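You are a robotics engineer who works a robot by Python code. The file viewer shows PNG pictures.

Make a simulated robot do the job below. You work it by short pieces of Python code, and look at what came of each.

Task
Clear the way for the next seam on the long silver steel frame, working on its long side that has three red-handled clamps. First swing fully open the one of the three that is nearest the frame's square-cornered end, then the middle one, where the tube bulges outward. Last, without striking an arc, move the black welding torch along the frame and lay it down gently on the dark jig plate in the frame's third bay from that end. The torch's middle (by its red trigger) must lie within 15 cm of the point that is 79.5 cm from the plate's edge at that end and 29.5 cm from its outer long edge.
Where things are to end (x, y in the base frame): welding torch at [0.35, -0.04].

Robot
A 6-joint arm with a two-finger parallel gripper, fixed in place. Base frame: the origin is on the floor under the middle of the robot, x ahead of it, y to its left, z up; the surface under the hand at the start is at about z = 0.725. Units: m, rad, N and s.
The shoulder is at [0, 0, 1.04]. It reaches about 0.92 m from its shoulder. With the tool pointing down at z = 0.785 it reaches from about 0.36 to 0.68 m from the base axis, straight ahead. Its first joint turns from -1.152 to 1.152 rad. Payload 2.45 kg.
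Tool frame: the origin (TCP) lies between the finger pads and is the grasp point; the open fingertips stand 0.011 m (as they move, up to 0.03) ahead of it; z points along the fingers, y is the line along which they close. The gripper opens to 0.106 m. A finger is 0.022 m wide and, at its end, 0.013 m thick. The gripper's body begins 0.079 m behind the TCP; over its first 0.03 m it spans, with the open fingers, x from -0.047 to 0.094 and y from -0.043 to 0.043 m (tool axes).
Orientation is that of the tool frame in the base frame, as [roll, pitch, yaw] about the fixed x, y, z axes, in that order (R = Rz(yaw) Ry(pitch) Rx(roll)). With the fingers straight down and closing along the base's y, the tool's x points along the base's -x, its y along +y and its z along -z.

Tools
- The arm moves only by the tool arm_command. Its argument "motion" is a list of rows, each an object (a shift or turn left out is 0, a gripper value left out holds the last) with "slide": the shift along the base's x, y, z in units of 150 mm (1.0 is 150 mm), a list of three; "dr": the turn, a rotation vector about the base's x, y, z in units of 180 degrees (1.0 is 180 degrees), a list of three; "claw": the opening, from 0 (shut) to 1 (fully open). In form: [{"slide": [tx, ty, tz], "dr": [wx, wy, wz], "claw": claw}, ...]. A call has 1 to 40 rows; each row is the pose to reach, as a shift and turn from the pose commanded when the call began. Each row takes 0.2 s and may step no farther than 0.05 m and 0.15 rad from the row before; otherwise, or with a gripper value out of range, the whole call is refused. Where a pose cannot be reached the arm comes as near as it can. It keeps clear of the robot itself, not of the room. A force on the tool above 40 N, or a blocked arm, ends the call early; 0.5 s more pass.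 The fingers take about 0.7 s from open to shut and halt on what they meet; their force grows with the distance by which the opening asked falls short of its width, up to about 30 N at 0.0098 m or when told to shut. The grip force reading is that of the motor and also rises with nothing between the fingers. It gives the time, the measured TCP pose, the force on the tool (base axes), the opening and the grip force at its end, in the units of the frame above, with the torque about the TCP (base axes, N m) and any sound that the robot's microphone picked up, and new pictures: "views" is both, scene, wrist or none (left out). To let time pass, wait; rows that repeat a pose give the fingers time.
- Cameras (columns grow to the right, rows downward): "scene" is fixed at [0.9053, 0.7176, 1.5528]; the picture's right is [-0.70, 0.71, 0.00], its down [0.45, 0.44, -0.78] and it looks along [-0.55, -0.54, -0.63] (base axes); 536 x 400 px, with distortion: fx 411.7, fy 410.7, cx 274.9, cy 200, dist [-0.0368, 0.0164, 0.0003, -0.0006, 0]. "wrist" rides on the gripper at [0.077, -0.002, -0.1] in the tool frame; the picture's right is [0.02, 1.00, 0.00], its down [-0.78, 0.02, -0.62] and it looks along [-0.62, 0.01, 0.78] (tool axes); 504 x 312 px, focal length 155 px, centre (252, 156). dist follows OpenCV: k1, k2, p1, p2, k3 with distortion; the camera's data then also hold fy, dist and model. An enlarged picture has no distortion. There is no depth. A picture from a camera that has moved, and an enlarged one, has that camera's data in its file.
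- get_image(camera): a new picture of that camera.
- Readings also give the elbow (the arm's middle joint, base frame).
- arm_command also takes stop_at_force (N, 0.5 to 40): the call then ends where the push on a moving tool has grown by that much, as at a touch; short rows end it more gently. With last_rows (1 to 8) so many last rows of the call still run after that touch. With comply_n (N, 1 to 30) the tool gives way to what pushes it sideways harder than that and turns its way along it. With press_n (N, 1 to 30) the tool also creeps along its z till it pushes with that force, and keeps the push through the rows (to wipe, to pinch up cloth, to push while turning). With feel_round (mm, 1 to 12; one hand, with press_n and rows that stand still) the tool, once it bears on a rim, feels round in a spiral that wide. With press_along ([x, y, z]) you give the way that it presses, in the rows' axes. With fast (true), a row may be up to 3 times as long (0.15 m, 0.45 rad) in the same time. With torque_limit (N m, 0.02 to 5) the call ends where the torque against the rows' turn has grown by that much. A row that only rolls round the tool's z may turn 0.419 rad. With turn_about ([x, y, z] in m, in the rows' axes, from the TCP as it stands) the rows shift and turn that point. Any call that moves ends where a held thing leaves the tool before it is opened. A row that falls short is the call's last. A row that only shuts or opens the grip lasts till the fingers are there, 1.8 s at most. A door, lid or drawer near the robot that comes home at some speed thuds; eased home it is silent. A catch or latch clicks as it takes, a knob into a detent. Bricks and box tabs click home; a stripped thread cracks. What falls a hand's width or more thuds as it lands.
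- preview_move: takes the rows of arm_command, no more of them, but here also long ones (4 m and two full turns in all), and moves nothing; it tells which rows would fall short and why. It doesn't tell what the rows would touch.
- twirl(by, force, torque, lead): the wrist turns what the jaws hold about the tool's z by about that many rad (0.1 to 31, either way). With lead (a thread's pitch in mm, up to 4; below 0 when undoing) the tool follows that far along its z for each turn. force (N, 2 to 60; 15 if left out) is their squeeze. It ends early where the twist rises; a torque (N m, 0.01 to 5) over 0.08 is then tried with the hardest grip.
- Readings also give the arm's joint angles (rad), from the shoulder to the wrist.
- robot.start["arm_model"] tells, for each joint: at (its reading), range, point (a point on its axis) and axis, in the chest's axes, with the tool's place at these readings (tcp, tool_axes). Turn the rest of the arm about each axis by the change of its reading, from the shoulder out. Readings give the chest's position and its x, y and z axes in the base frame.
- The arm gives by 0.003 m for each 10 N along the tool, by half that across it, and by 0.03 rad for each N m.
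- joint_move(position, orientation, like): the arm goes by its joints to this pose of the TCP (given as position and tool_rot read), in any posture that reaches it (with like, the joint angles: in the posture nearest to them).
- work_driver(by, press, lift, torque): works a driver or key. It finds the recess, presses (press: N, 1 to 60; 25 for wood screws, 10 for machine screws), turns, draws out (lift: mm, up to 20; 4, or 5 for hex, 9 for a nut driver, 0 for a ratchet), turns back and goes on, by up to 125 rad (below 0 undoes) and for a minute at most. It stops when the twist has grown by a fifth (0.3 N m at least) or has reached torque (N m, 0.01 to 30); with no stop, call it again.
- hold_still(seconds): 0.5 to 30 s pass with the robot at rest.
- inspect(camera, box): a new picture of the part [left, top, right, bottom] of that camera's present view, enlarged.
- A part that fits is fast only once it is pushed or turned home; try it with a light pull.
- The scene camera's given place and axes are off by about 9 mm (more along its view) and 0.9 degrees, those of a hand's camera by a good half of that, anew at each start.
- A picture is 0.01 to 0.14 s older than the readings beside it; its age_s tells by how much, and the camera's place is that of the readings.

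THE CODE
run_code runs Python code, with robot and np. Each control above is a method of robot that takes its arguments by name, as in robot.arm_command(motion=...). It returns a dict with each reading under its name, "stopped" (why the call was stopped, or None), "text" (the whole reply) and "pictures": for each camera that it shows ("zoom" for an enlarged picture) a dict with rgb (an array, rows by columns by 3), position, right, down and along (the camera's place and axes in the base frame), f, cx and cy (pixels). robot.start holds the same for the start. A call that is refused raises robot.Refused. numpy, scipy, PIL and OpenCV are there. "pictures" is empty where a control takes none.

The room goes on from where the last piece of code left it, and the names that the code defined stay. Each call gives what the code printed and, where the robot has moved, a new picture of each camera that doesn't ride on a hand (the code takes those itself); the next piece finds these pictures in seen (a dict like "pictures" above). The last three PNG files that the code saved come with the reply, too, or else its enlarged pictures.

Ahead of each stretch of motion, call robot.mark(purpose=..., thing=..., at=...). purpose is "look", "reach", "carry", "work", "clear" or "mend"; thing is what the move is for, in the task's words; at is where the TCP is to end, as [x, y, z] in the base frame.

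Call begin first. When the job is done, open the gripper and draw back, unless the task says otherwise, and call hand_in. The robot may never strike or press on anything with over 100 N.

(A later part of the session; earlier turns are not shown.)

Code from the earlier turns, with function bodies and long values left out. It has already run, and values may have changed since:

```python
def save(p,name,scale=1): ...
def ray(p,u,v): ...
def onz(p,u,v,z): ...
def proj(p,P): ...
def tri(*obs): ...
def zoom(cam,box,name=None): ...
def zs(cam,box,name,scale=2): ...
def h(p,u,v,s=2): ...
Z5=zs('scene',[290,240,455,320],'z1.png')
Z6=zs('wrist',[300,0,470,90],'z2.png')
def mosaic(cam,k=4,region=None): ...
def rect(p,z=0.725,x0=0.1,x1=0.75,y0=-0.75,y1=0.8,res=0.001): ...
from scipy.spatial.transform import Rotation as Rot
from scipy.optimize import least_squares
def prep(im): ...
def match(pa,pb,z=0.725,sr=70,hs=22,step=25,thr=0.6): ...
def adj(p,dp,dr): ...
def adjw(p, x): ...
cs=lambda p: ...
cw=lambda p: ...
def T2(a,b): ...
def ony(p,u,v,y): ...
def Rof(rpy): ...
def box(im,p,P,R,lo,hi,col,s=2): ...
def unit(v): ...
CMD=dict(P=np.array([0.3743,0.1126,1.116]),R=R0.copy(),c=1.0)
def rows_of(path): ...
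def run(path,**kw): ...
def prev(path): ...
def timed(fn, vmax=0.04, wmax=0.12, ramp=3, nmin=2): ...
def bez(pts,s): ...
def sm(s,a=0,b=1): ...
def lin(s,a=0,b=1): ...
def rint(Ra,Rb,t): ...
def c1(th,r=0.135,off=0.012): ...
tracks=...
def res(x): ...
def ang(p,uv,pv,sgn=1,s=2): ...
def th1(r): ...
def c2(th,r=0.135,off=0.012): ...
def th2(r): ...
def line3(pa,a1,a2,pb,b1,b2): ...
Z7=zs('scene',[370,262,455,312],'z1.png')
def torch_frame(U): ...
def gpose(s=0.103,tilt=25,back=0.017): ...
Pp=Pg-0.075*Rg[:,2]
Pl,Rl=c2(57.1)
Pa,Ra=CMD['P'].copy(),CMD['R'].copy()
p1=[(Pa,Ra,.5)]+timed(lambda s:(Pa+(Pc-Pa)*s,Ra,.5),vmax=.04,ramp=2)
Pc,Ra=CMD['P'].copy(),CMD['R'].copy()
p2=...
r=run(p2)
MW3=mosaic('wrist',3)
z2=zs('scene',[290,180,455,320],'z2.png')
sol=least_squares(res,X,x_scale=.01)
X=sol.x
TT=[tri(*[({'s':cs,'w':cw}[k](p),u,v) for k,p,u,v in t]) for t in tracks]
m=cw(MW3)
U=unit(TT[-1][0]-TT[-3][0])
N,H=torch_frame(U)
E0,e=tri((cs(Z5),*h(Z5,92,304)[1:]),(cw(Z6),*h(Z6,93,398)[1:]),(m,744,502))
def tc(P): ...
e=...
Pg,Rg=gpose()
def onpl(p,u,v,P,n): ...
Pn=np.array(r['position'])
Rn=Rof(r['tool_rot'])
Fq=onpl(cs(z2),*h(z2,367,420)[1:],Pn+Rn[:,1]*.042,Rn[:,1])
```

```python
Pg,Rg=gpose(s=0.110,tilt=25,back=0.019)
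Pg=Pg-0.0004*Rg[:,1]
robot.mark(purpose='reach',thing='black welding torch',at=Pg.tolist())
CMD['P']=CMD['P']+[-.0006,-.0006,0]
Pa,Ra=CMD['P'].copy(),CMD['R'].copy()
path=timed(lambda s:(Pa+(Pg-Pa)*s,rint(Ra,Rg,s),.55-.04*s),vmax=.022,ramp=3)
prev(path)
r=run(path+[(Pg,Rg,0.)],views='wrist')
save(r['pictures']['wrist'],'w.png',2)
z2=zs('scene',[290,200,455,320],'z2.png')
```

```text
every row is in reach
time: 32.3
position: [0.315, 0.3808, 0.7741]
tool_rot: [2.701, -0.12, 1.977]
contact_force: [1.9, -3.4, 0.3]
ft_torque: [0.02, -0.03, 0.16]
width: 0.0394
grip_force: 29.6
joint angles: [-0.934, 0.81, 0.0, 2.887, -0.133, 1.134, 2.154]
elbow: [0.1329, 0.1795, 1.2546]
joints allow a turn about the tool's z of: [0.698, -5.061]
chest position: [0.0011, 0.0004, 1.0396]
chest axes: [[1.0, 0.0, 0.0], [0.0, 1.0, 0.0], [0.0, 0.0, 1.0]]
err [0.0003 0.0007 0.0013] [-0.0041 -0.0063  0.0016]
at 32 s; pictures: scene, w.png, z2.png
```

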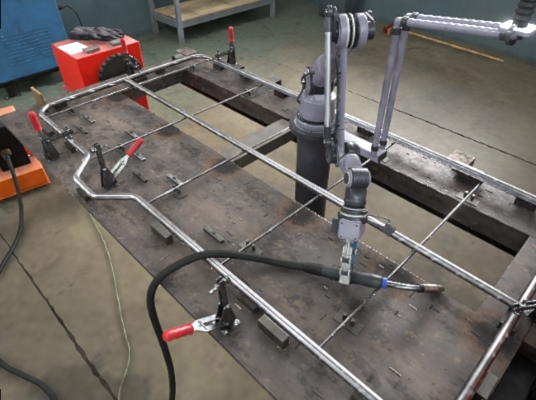

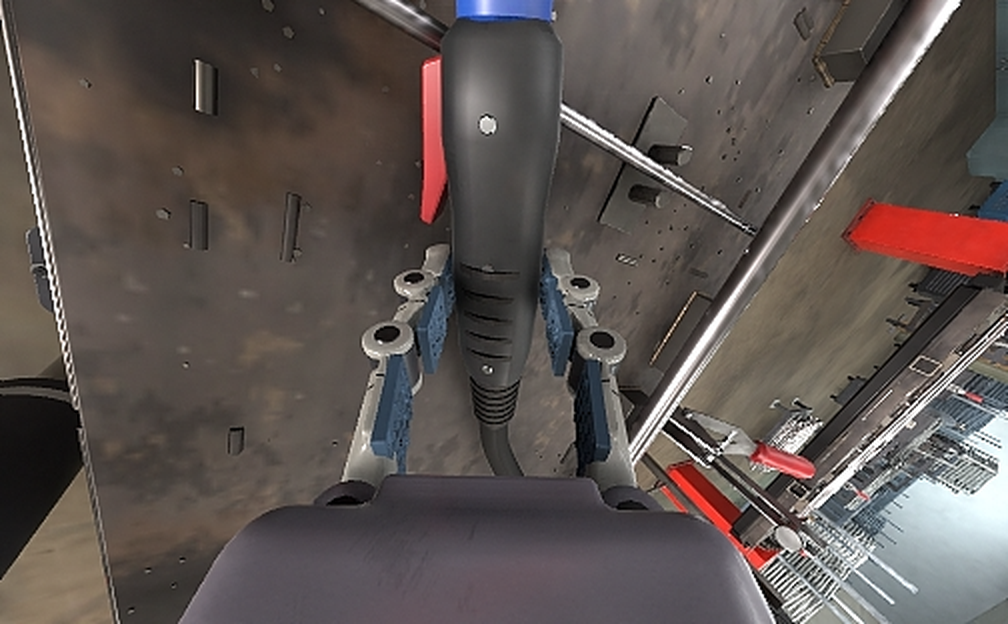

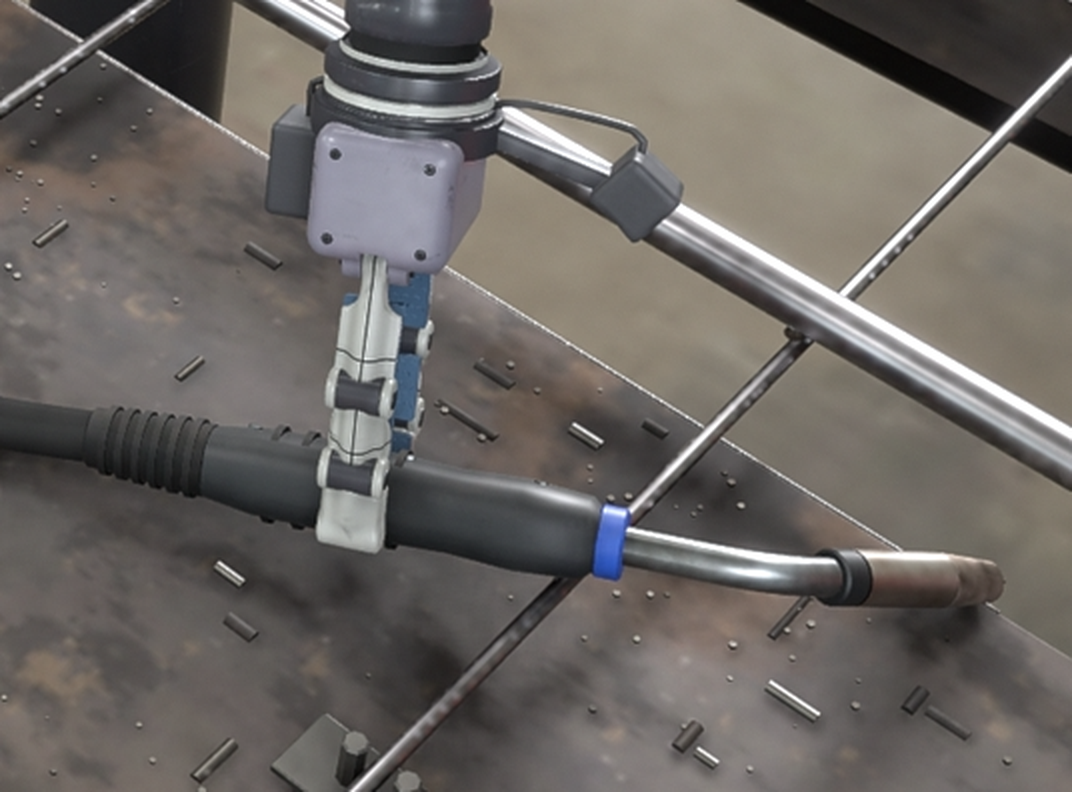

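```python
def tpose(G,yaw,pitch,tilt,back=0.019):
    y_,p_,t=np.radians([yaw,pitch,tilt])
    u=np.array([-np.sin(y_)*np.cos(p_),np.cos(y_)*np.cos(p_),np.sin(p_)]);n,hh=torch_frame(u)
    z=-np.sin(t)*n-np.cos(t)*hh
    return np.array(G)-back*z,np.array([u,np.cross(z,u),z]).T
G0=Pg+0.019*Rg[:,2];a0=np.array([np.degrees(np.arctan2(-U[0],U[1])),np.degrees(np.arcsin(U[2])),25]);print(G0,a0)
Wg=r['pictures']['wrist'];Pgm=np.array(r['position']);Rgm=Rof(r['tool_rot'])
G1=G0+[.01,-.025,.075];a1=np.array([24.,6.,12.])
robot.mark(purpose='carry',thing='black welding torch',at=[0.385,-0.052,0.761])
path=timed(lambda s:(*tpose(bez([G0,G0+[0,0,.05],G1],s),*(a0+(a1-a0)*s)),0.),vmax=.016,ramp=3)
prev(path)
r=run(path,views='wrist')
save(r['pictures']['wrist'],'w.png',2)
z2=zs('scene',[270,180,455,320],'z2.png')
```

```text
[0.3213 0.3853 0.7557] [23.1518  7.2323 25.    ]
every row is in reach
time: 34.4
position: [0.3299, 0.3586, 0.8503]
tool_rot: [2.933, -0.102, 2.0]
contact_force: [1.9, -0.2, -7.4]
ft_torque: [-0.02, -0.01, 0.23]
width: 0.0394
grip_force: 30.3
joint angles: [-0.822, 0.562, 0.0, 2.517, 0.012, 1.339, 1.972]
elbow: [0.1138, 0.1237, 1.3041]
joints allow a turn about the tool's z of: [0.873, -4.887]
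chest position: [0.0012, 0.0005, 1.0396]
chest axes: [[1.0, 0.0, -0.0001], [0.0, 1.0, -0.0001], [0.0001, 0.0001, 1.0]]
err [0.0015 0.0017 0.0011] [-0.0028 -0.0004  0.0104]
at 35 s; pictures: scene, w.png, z2.png
```

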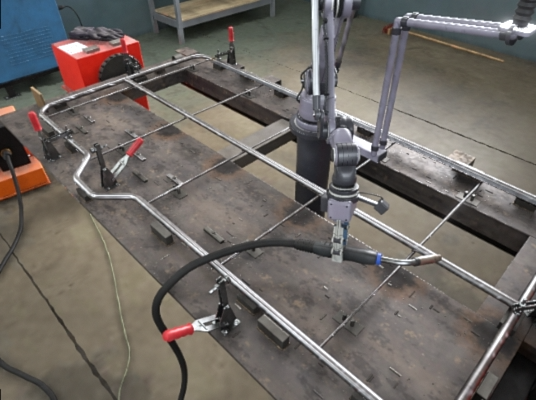

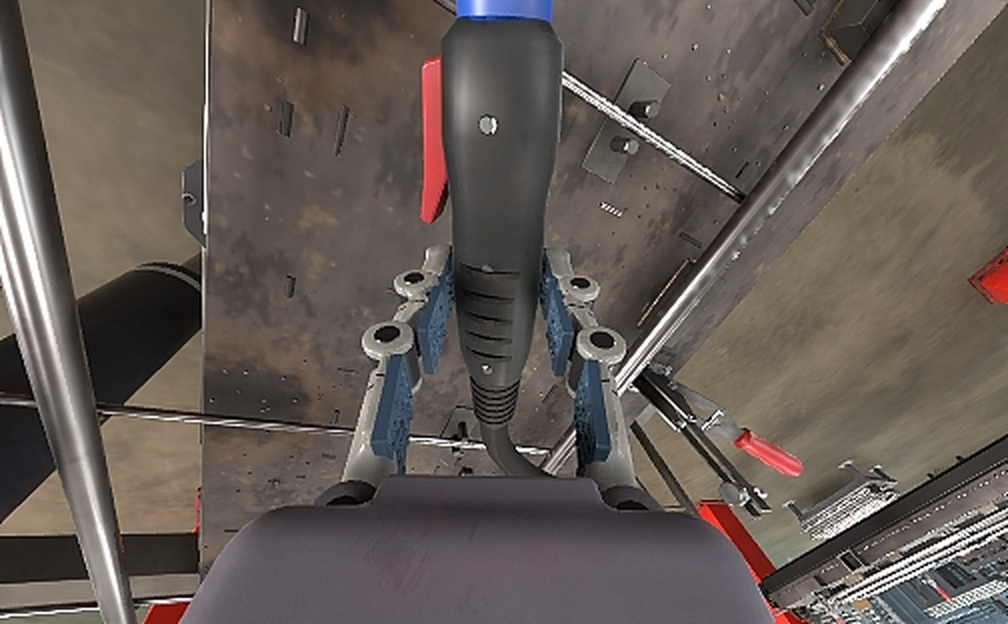

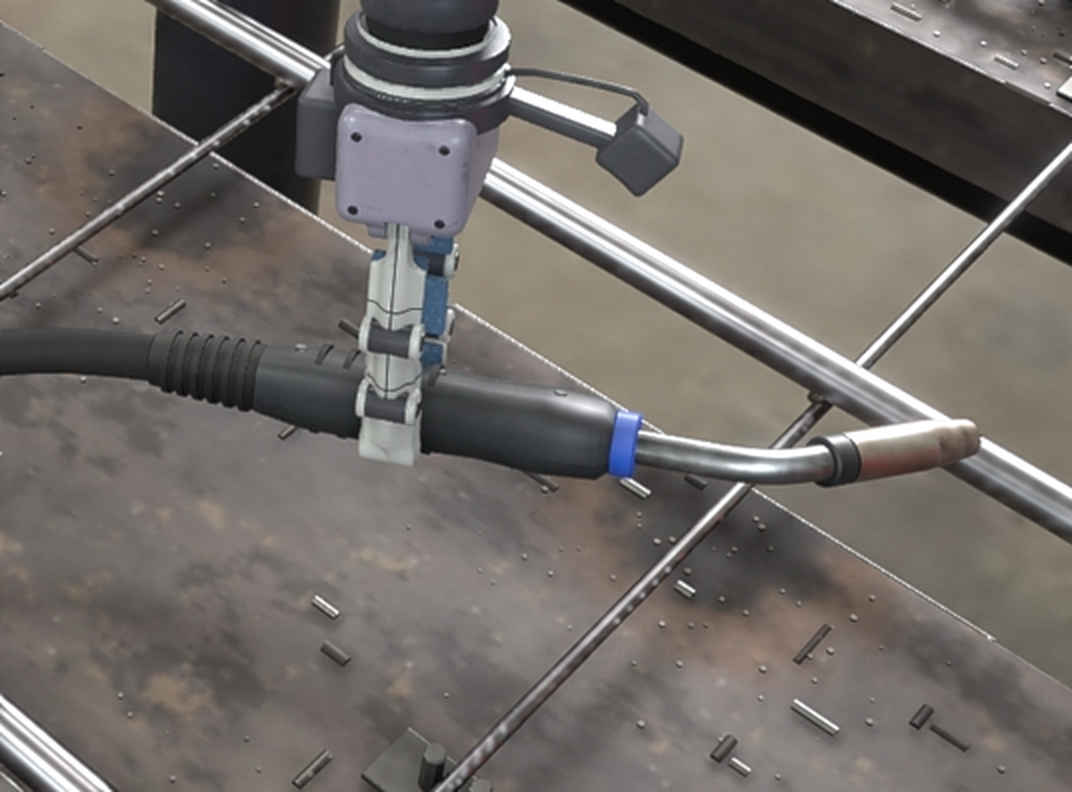

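```python
obsT=[(cs(z2),h(z2,979,434)[1:],np.array(r['position']),Rof(r['tool_rot'])),(cs(Z7),h(Z7,944,421)[1:],Pgm,Rgm)]
G2=np.array([0.386,-0.055,0.80]);a2=np.array([35.,0.,-6.])
path=timed(lambda s:(*tpose(bez([G1,G1+[.02,-.08,.04],G2+[0,.03,.09],G2],s),*(a1+(a2-a1)*sm(s,0,.9))),0.),vmax=.028,ramp=4)
print(len(path));prev(path+[(*tpose([.386,-.055,.738],*a2),0)])
r=run(path,views='wrist')
save(r['pictures']['wrist'],'w.png',2)
z2=zs('scene',[120,150,320,290],'z2.png')
```

```text
20
every row is in reach
time: 39.0
position: [0.3897, -0.0517, 0.8184]
tool_rot: [-3.035, -0.001, 2.19]
contact_force: [1.0, -0.3, -6.8]
ft_torque: [0.04, 0.02, 0.35]
width: 0.0394
grip_force: 29.9
joint angles: [0.093, 0.597, 0.0, 2.653, -0.068, 1.651, 0.855]
elbow: [0.1753, -0.0156, 1.2982]
joints allow a turn about the tool's z of: [2.094, -3.84]
chest position: [0.0012, 0.0004, 1.0396]
chest axes: [[1.0, 0.0, -0.0001], [0.0, 1.0, 0.0], [0.0001, 0.0, 1.0]]
err [ 0.0021  0.0022 -0.0005] [-0.0003  0.0021  0.0083]
at 39 s; pictures: scene, w.png, z2.png
```

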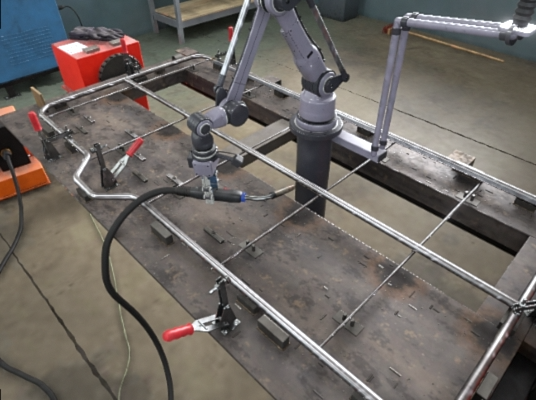

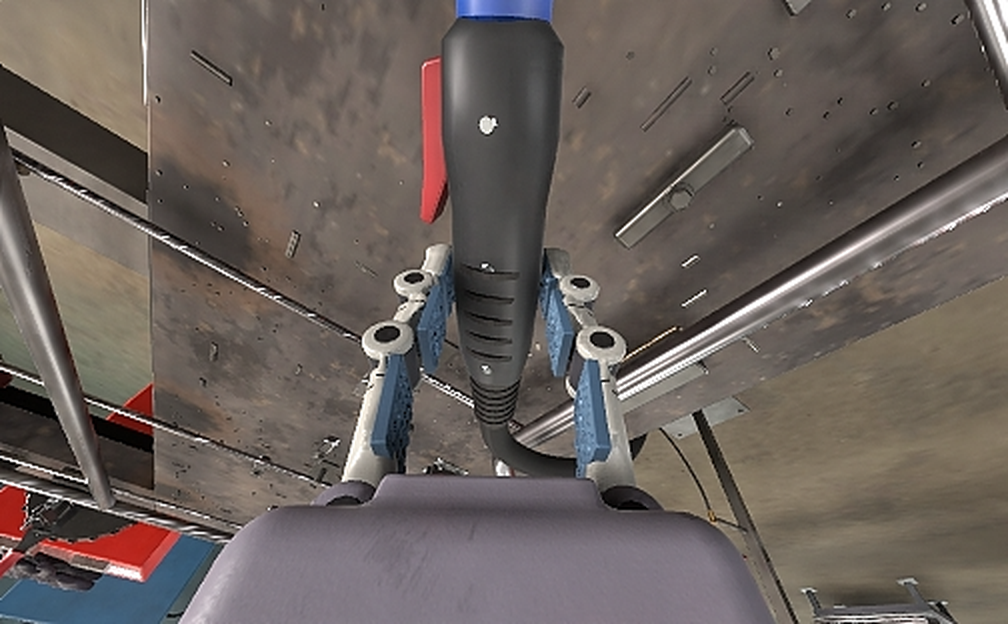

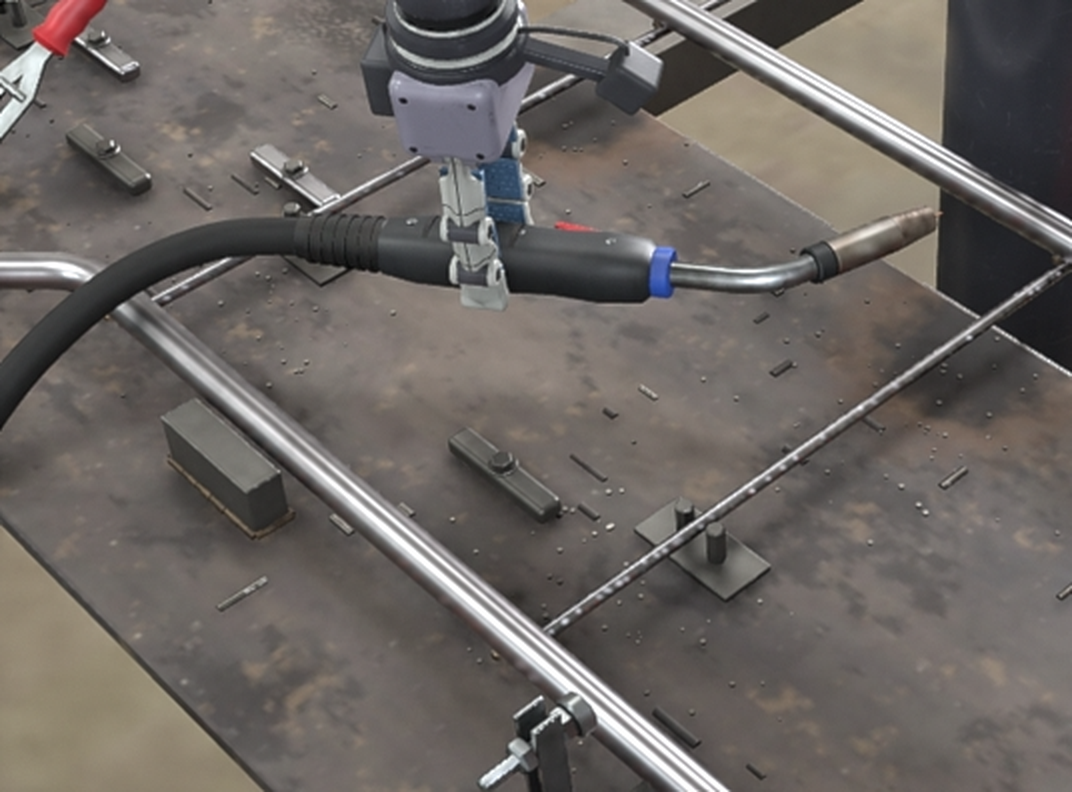

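```python
Pn=np.array(r['position']);Rn=Rof(r['tool_rot'])
obsT.append((cs(z2),h(z2,938,216)[1:],Pn,Rn))
def intool(p,P,R):
    q=dict(p);q['position']=R.T@(p['position']-P)
    for k in('right','down','along'): q[k]=R.T@p[k]
    return q
tip,e=tri(*[(intool(p,P,R),*uv) for p,uv,P,R in obsT]);print(tip,e,Pn+Rn@tip,Pgm+Rgm@tip)
w=cw(r['pictures']['wrist'])
print('edge',onz(w,*h(w,149,120)[1:],.7245),'rod3',onz(w,*h(w,200,252)[1:],.7465),'bar',onz(w,*h(w,615,236)[1:],.733))
print('rod2',onz(cs(z2),*h(z2,950,347)[1:],.7465),'ctr tube',onz(cs(z2),*h(z2,950,178)[1:],.76))
for G,a in [([.362,-.042,.741],[35,0,-6]),([.362,-.045,.741],[33,0,-7])]:
    P,R=tpose(G,*a);print('tip',P+R@tip,'relief',P+R@[-.11,0,.019],'mid',P+R@[.05,0,.019],'finger',P+R@[0,.02,.029],'trig',P+R@(Rgm.T@([0.2845,0.4011,0.7428]-Pgm)))
```

```text
[ 0.231  -0.0892  0.0432] [0.0006, 0.0012, 0.0007] [0.1797 0.0823 0.7852] [0.1635 0.5753 0.7252]
edge [ 0.1756 -0.1466  0.7245] rod3 [ 0.2256 -0.2072  0.7465] bar [ 0.4433 -0.0169  0.733 ]
rod2 [0.2241 0.1326 0.7465] ctr tube [0.1244 0.0416 0.76  ]
tip [0.1548 0.0949 0.7263] relief [ 0.4251 -0.1321  0.741 ] mid [ 0.3333 -0.001   0.741 ] finger [ 0.3774 -0.0312  0.729 ] trig [ 0.3195 -0.0391  0.7406]
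tip [0.1595 0.0989 0.7279] relief [ 0.4219 -0.1373  0.741 ] mid [ 0.3348 -0.0031  0.741 ] finger [ 0.3776 -0.0349  0.7286] trig [ 0.3196 -0.0406  0.7411]
at 39 s; pictures: none, as the robot has not moved
```

```python
G3=np.array([0.368,-0.044,0.757]);a3=np.array([33.,0.,-9.])
robot.mark(purpose='carry',thing='black welding torch',at=tpose([.368,-.044,.742],*a3)[0].tolist())
path=timed(lambda s:(*tpose(bez([G2,G3+[0,0,.02],G3],s),*(a2+(a3-a2)*s)),0.),vmax=.011,ramp=2)
prev(path+[(*tpose([.368,-.044,.736],*a3),0)])
r=run(path,views='wrist')
save(r['pictures']['wrist'],'w.png',2)
z2=zs('scene',[120,150,320,290],'z2.png')
```

```text
every row is in reach
time: 40.9
position: [0.3712, -0.043, 0.7783]
tool_rot: [-2.985, 0.002, 2.169]
contact_force: [4.0, 0.3, -1.9]
ft_torque: [0.03, 0.13, 0.55]
width: 0.04
grip_force: 29.8
joint angles: [0.056, 0.726, 0.0, 2.806, -0.098, 1.693, 0.911]
elbow: [0.2099, -0.014, 1.2729]
joints allow a turn about the tool's z of: [1.92, -3.84]
chest position: [0.0012, 0.0004, 1.0396]
chest axes: [[1.0, 0.0, -0.0001], [0.0, 1.0, 0.0], [0.0001, 0.0, 1.0]]
err [ 0.0007 -0.0006  0.0025] [-0.0014 -0.0015  0.0222]
at 41 s; pictures: scene, w.png, z2.png
```

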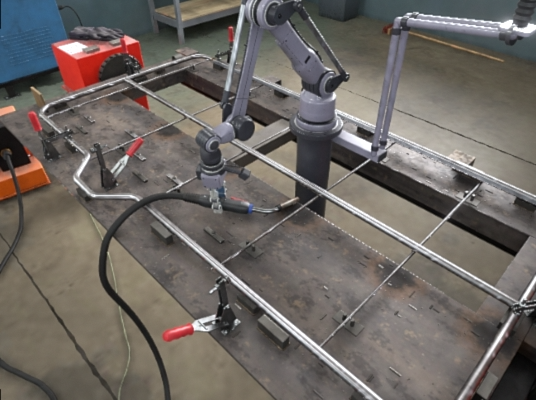

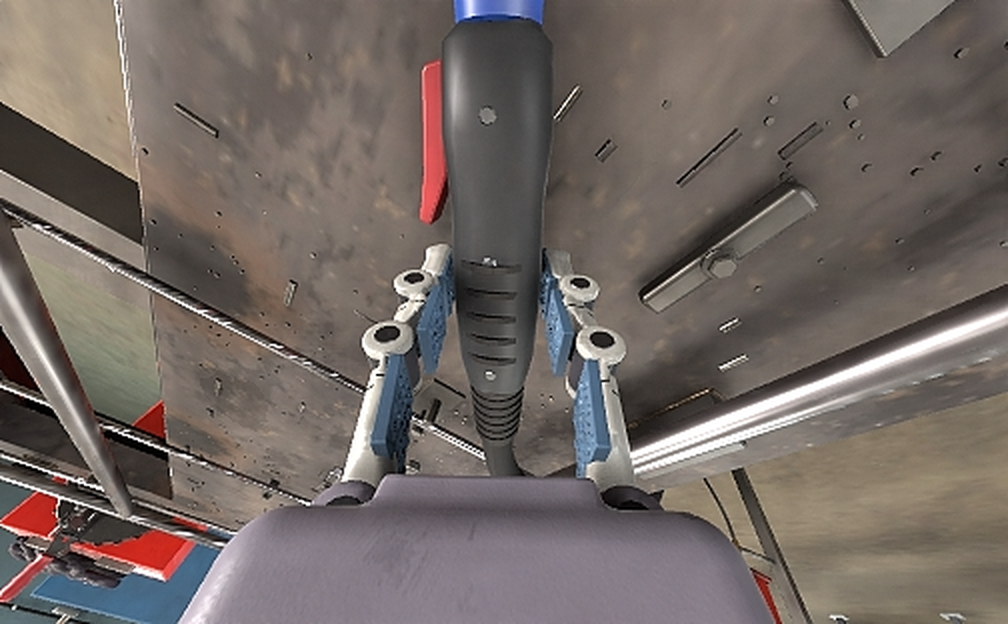

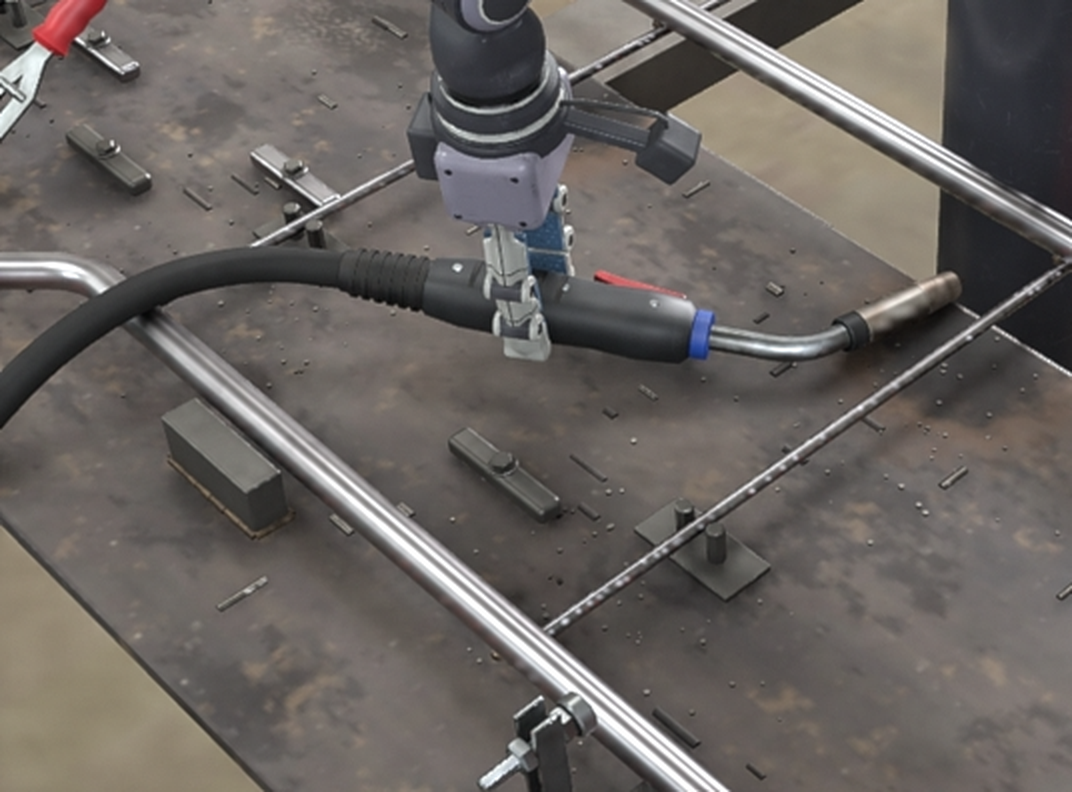

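```python
w=cw(r['pictures']['wrist'])
S=[tri((cs(z2),*h(z2,*a)[1:]),(w,*h(w,*b)[1:])) for a,b in [((457,267),(490,376)),((564,286),(489,261)),((654,303),(487,116))]]
for s_ in S:print(s_)
u=unit(S[2][0]-S[0][0]);print(np.degrees(np.arctan2(-u[0],u[1])),np.degrees(np.arcsin(u[2])))
for zz in(.73,.735,.74,.75): print(onz(cs(z2),*h(z2,958,282)[1:],zz),onz(cs(z2),*h(z2,845,334)[1:],zz))
za=zs('scene',[225,175,315,235],'z1.png');zb=zs('scene',[125,170,230,230],'z2.png')
```

```text
(array([ 0.3953, -0.079 ,  0.7811]), [0.0008, 0.0008])
(array([ 0.3598, -0.0297,  0.775 ]), [0.0014, 0.0014])
(array([0.3313, 0.0103, 0.7705]), [0.0001, 0.0001])
35.595269304469 -5.47176478235054
[0.1649 0.0861 0.73  ] [0.2436 0.0709 0.73  ]
[0.1695 0.0899 0.735 ] [0.2477 0.0748 0.735 ]
[0.174  0.0937 0.74  ] [0.2517 0.0787 0.74  ]
[0.183  0.1013 0.75  ] [0.2598 0.0865 0.75  ]
at 41 s; pictures: z1.png, z2.png
```

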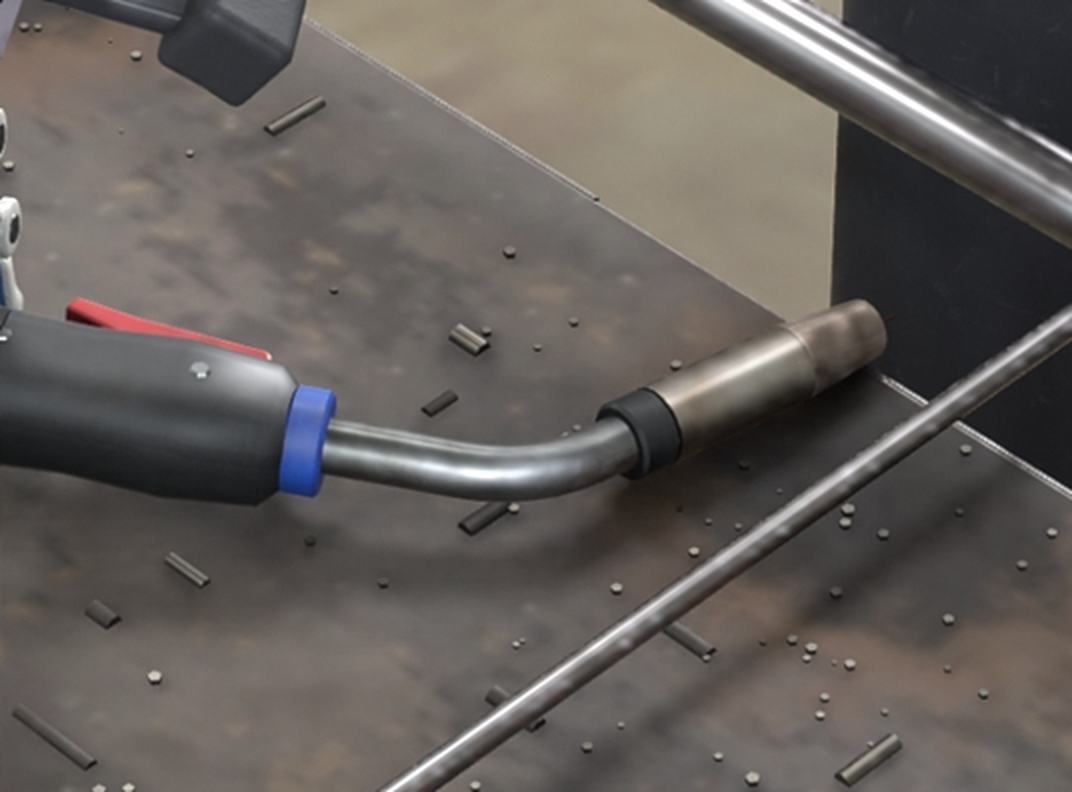

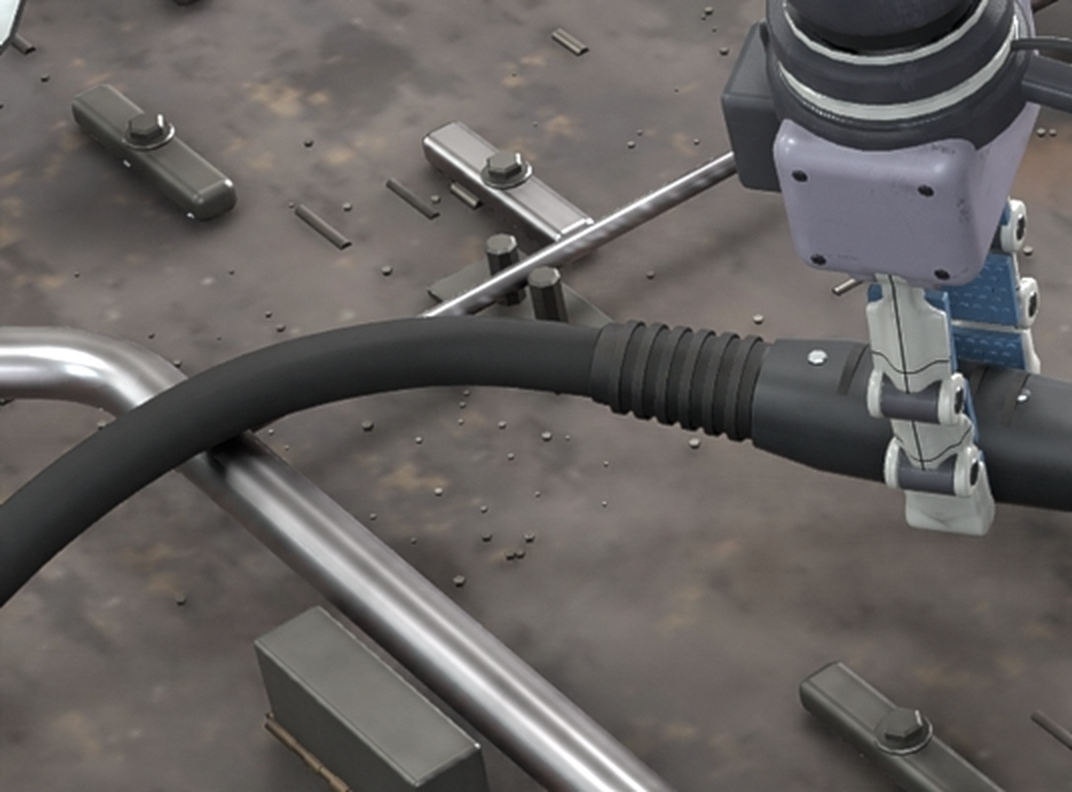

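```python
G4=np.array([0.376,-0.044,0.7415]);a4=np.array([35.5,-1.5,-9.])
robot.mark(purpose='carry',thing='black welding torch',at=tpose(G4,*a4)[0].tolist())
path=[(*tpose(G3+(G4-G3)*s,*(a3+(a4-a3)*s)),0.) for s in np.linspace(0,1,7)[1:]]
r=run(path,views='wrist',stop_at_force=7)
save(r['pictures']['wrist'],'w.png',2)
z2=zs('scene',[120,150,320,290],'z2.png')
za=zs('scene',[205,175,315,240],'z1.png')
```

```text
time: 42.3
position: [0.3738, -0.0422, 0.7731]
tool_rot: [-2.975, 0.008, 2.181]
contact_force: [2.0, 1.7, 0.7]
ft_torque: [0.01, 0.13, 0.04]
width: 0.04
grip_force: 30.4
joint angles: [0.047, 0.745, 0.0, 2.815, -0.108, 1.696, 0.908]
elbow: [0.216, -0.0095, 1.2696]
joints allow a turn about the tool's z of: [2.094, -3.84]
chest position: [0.0011, 0.0004, 1.0396]
chest axes: [[1.0, 0.0, 0.0], [0.0, 1.0, 0.0], [0.0, 0.0, 1.0]]
stopped in row 5: the force on the tool changed by as much as was asked; the commanded pose now lies on the row's line, as far along as the tool got
at 42 s; pictures: scene, w.png, z2.png, z1.png
```

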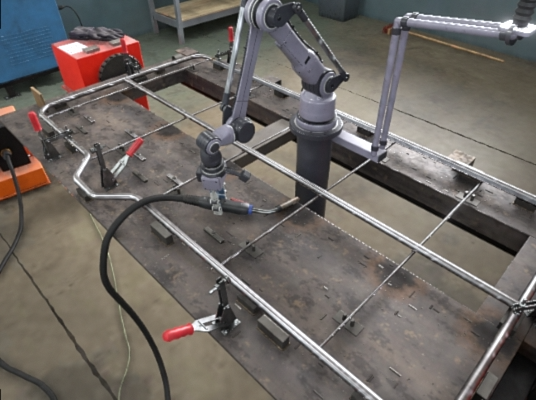

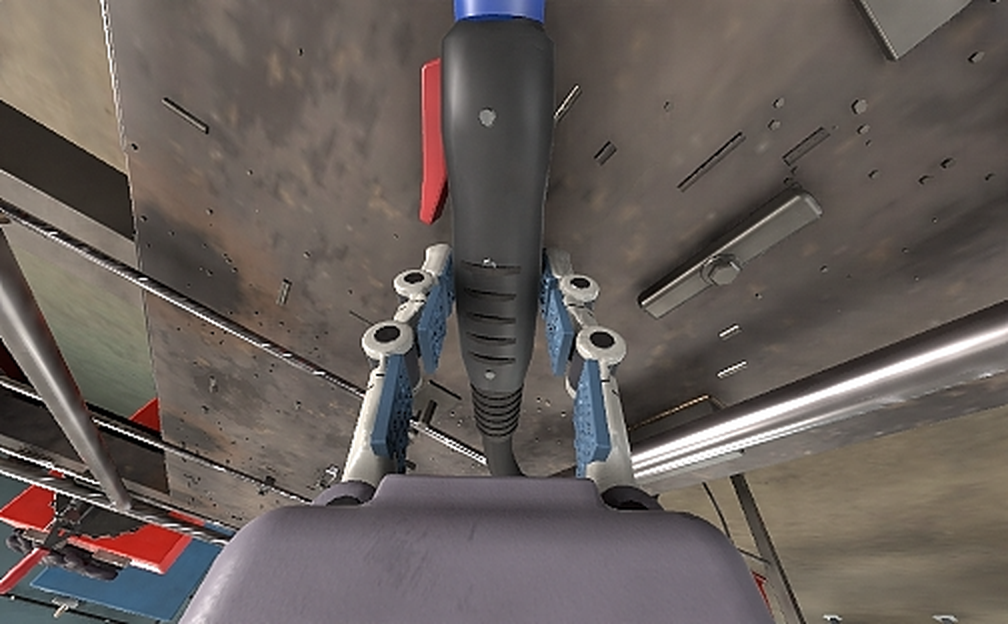

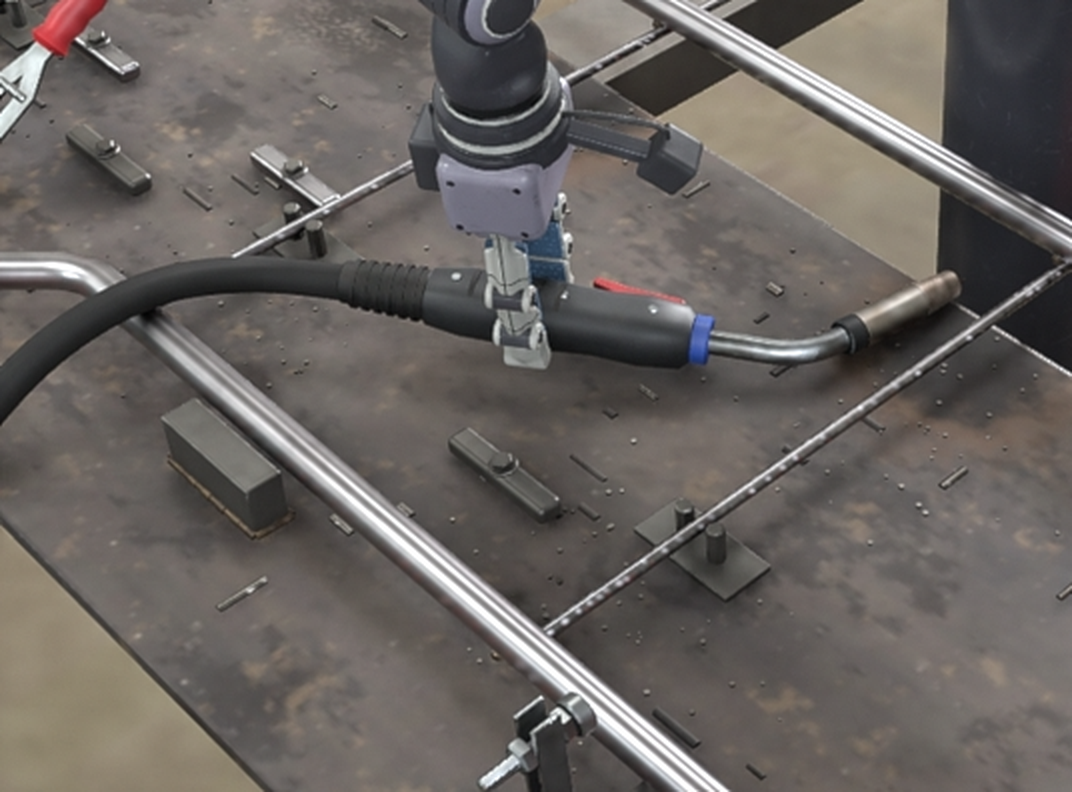

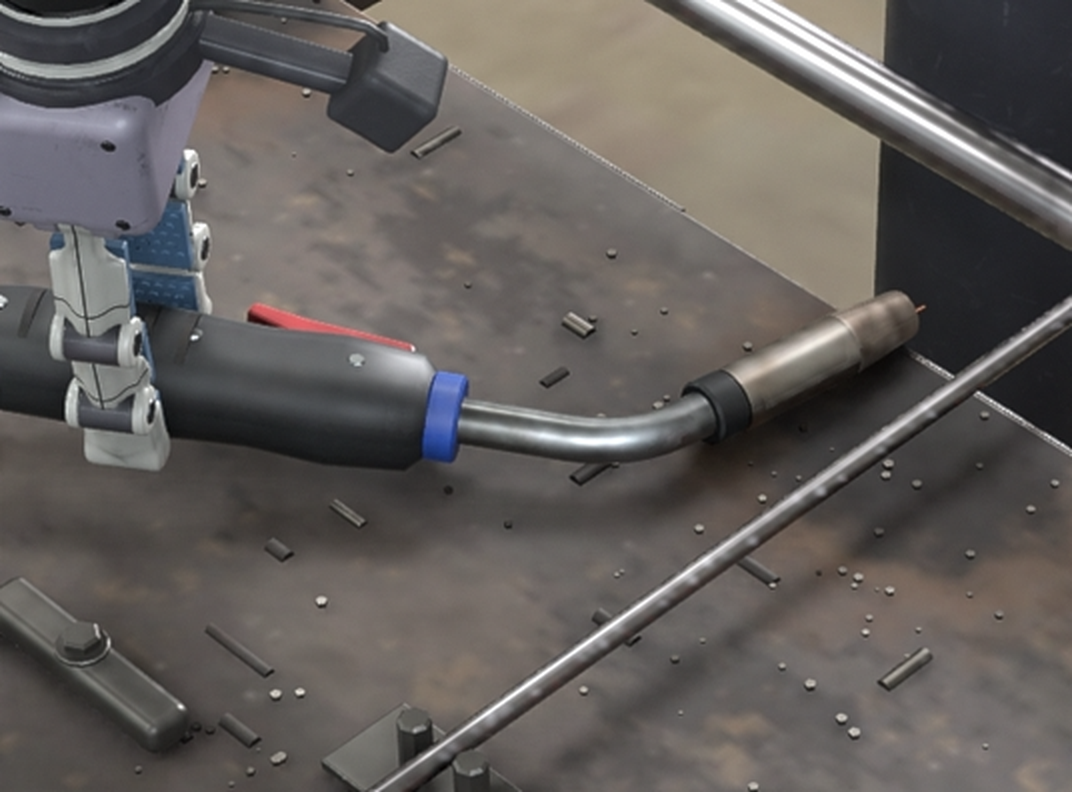

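```python
w=cw(r['pictures']['wrist'])
S=[tri((cs(z2),*h(z2,*a)[1:]),(w,*h(w,*b)[1:])) for a,b in [((456,275),(490,375)),((653,309),(487,117))]]
for s_ in S:print(s_)
u=unit(S[1][0]-S[0][0]);print(np.degrees(np.arctan2(-u[0],u[1])),np.degrees(np.arcsin(u[2])))
Ra=CMD['R'];Ga=CMD['P']+.019*Ra[:,2]
aa=np.array([np.degrees(np.arctan2(-Ra[0,0],Ra[1,0])),np.degrees(np.arcsin(Ra[2,0])),-9.5]);print(Ga,aa)
print('cable at tube',onz(cs(z2),*h(z2,128,298)[1:],.783))
G5=np.array([0.346,-0.050,0.746]);a5=np.array([28.5,1.,-10.])
path=timed(lambda s:(*tpose(bez([Ga,Ga+[0,0,.02],G5+[-.012,0,.028],G5],s),*(aa+(a5-aa)*sm(s,.1,.8))),0.),vmax=.008,wmax=.03,ramp=2)
print(len(path));prev(path+[(*tpose(G5+[0,0,-.005],*a5),0)])
```

```text
(array([ 0.3971, -0.0778,  0.7762]), [0.0016, 0.0016])
(array([0.3331, 0.011 , 0.7677]), [0.0001, 0.0001])
35.81410272923262 -4.44692201267589
[ 0.3713 -0.0441  0.7544] [34.9621 -0.4584 -9.5   ]
cable at tube [ 0.5368 -0.184   0.783 ]
10
every row is in reach
at 42 s; pictures: scene
```

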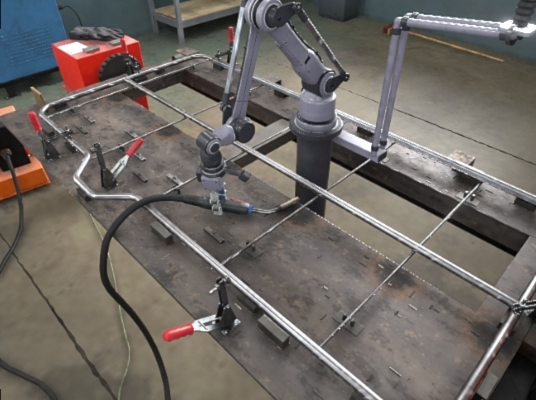

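```python
G5=np.array([0.346,-0.050,0.7455]);a5=np.array([28.5,2.,-10.])
robot.mark(purpose='carry',thing='black welding torch',at=tpose(G5,*a5)[0].tolist())
path=timed(lambda s:(*tpose(bez([Ga,Ga+[0,0,.016],G5+[-.014,0,.022],G5],s),*(aa+(a5-aa)*sm(s,.05,.8))),0.),vmax=.007,wmax=.03,ramp=3)
r=run(path,views='wrist')
save(r['pictures']['wrist'],'w.png',2)
z2=zs('scene',[120,150,320,290],'z2.png')
za=zs('scene',[205,175,315,240],'z1.png')
```

```text
time: 44.6
position: [0.3491, -0.0484, 0.7657]
tool_rot: [-2.965, -0.038, 2.098]
contact_force: [1.6, 1.4, 3.7]
ft_torque: [0.24, 0.57, 1.02]
width: 0.04
grip_force: 29.8
joint angles: [0.091, 0.763, 0.0, 2.88, -0.072, 1.737, 0.944]
elbow: [0.2143, -0.0206, 1.2656]
joints allow a turn about the tool's z of: [1.92, -3.84]
chest position: [0.0011, 0.0004, 1.0396]
chest axes: [[1.0, 0.0, 0.0], [0.0, 1.0, 0.0], [0.0, 0.0, 1.0]]
err [-0.0001  0.0006  0.0015] [0.0017 0.0033 0.0299]
at 45 s; pictures: scene, w.png, z2.png, z1.png
```

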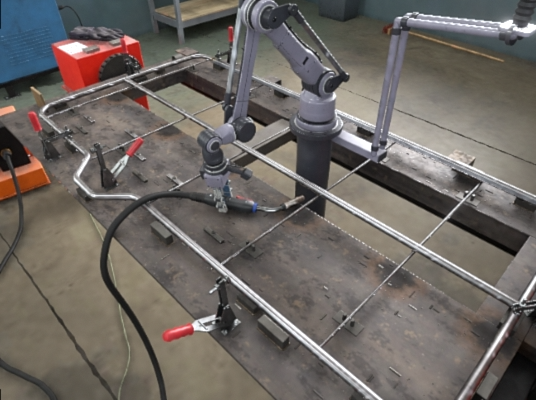

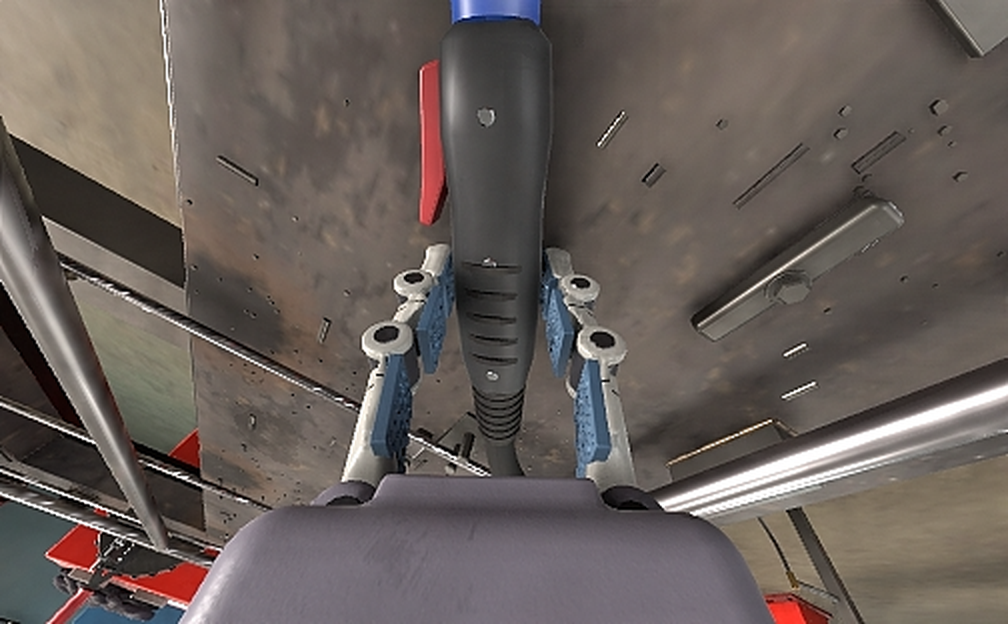

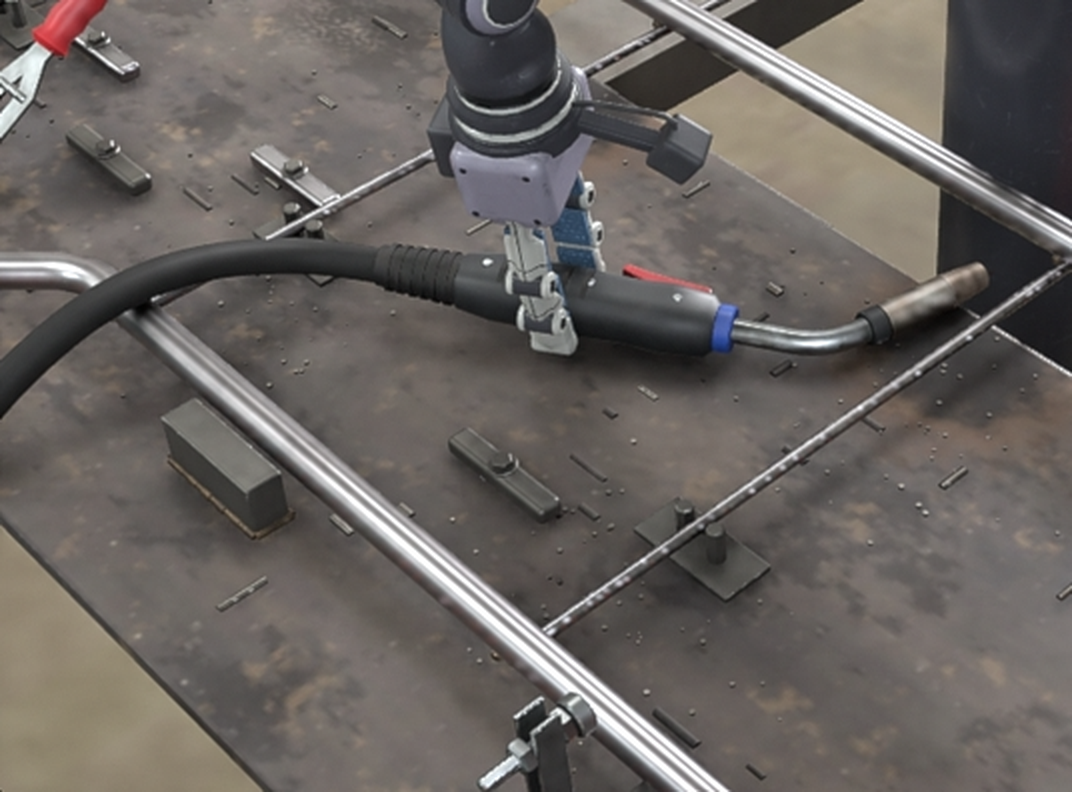

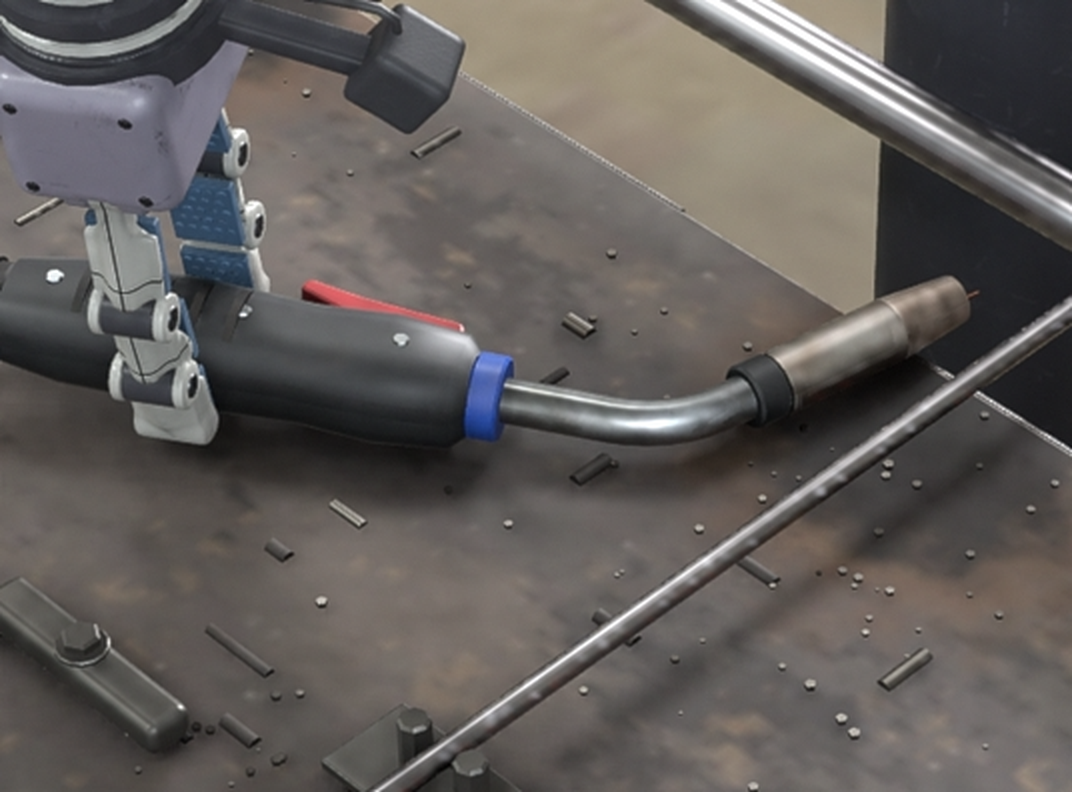

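```python
a6=np.array([31.,1.5,-10.]);G6=G5+[0,0,.0005]
robot.mark(purpose='clear',thing='black welding torch',at=[0.38,-0.04,0.95])
path=[(*tpose(G5+(G6-G5)*s,*(a5+(a6-a5)*s)),c) for s,c in [(.5,.28),(1,.32),(1,.36),(1,.40),(1,.46),(1,.54)]]
r=run(path,views='wrist')
save(r['pictures']['wrist'],'w.png',2)
z2=zs('scene',[120,150,320,290],'z2.png')
```

```text
time: 47.1
position: [0.3489, -0.0488, 0.7632]
tool_rot: [-2.972, -0.019, 2.108]
contact_force: [-1.1, 0.6, 0.2]
mean force: [0.44, 0.41, -0.12]
ft_torque: [0.0, -0.03, -0.02]
width: 0.0572
grip_force: 0.1
joint angles: [0.084, 0.763, 0.0, 2.897, -0.086, 1.719, 0.941]
elbow: [0.2132, -0.0193, 1.2657]
joints allow a turn about the tool's z of: [1.92, -3.84]
chest position: [0.0011, 0.0004, 1.0396]
chest axes: [[1.0, 0.0, 0.0], [0.0, 1.0, 0.0], [0.0, 0.0, 1.0]]
err [-0.0002 -0.0001 -0.0015] [-0.0036 -0.0079 -0.004 ]
at 47 s; pictures: scene, w.png, z2.png
```

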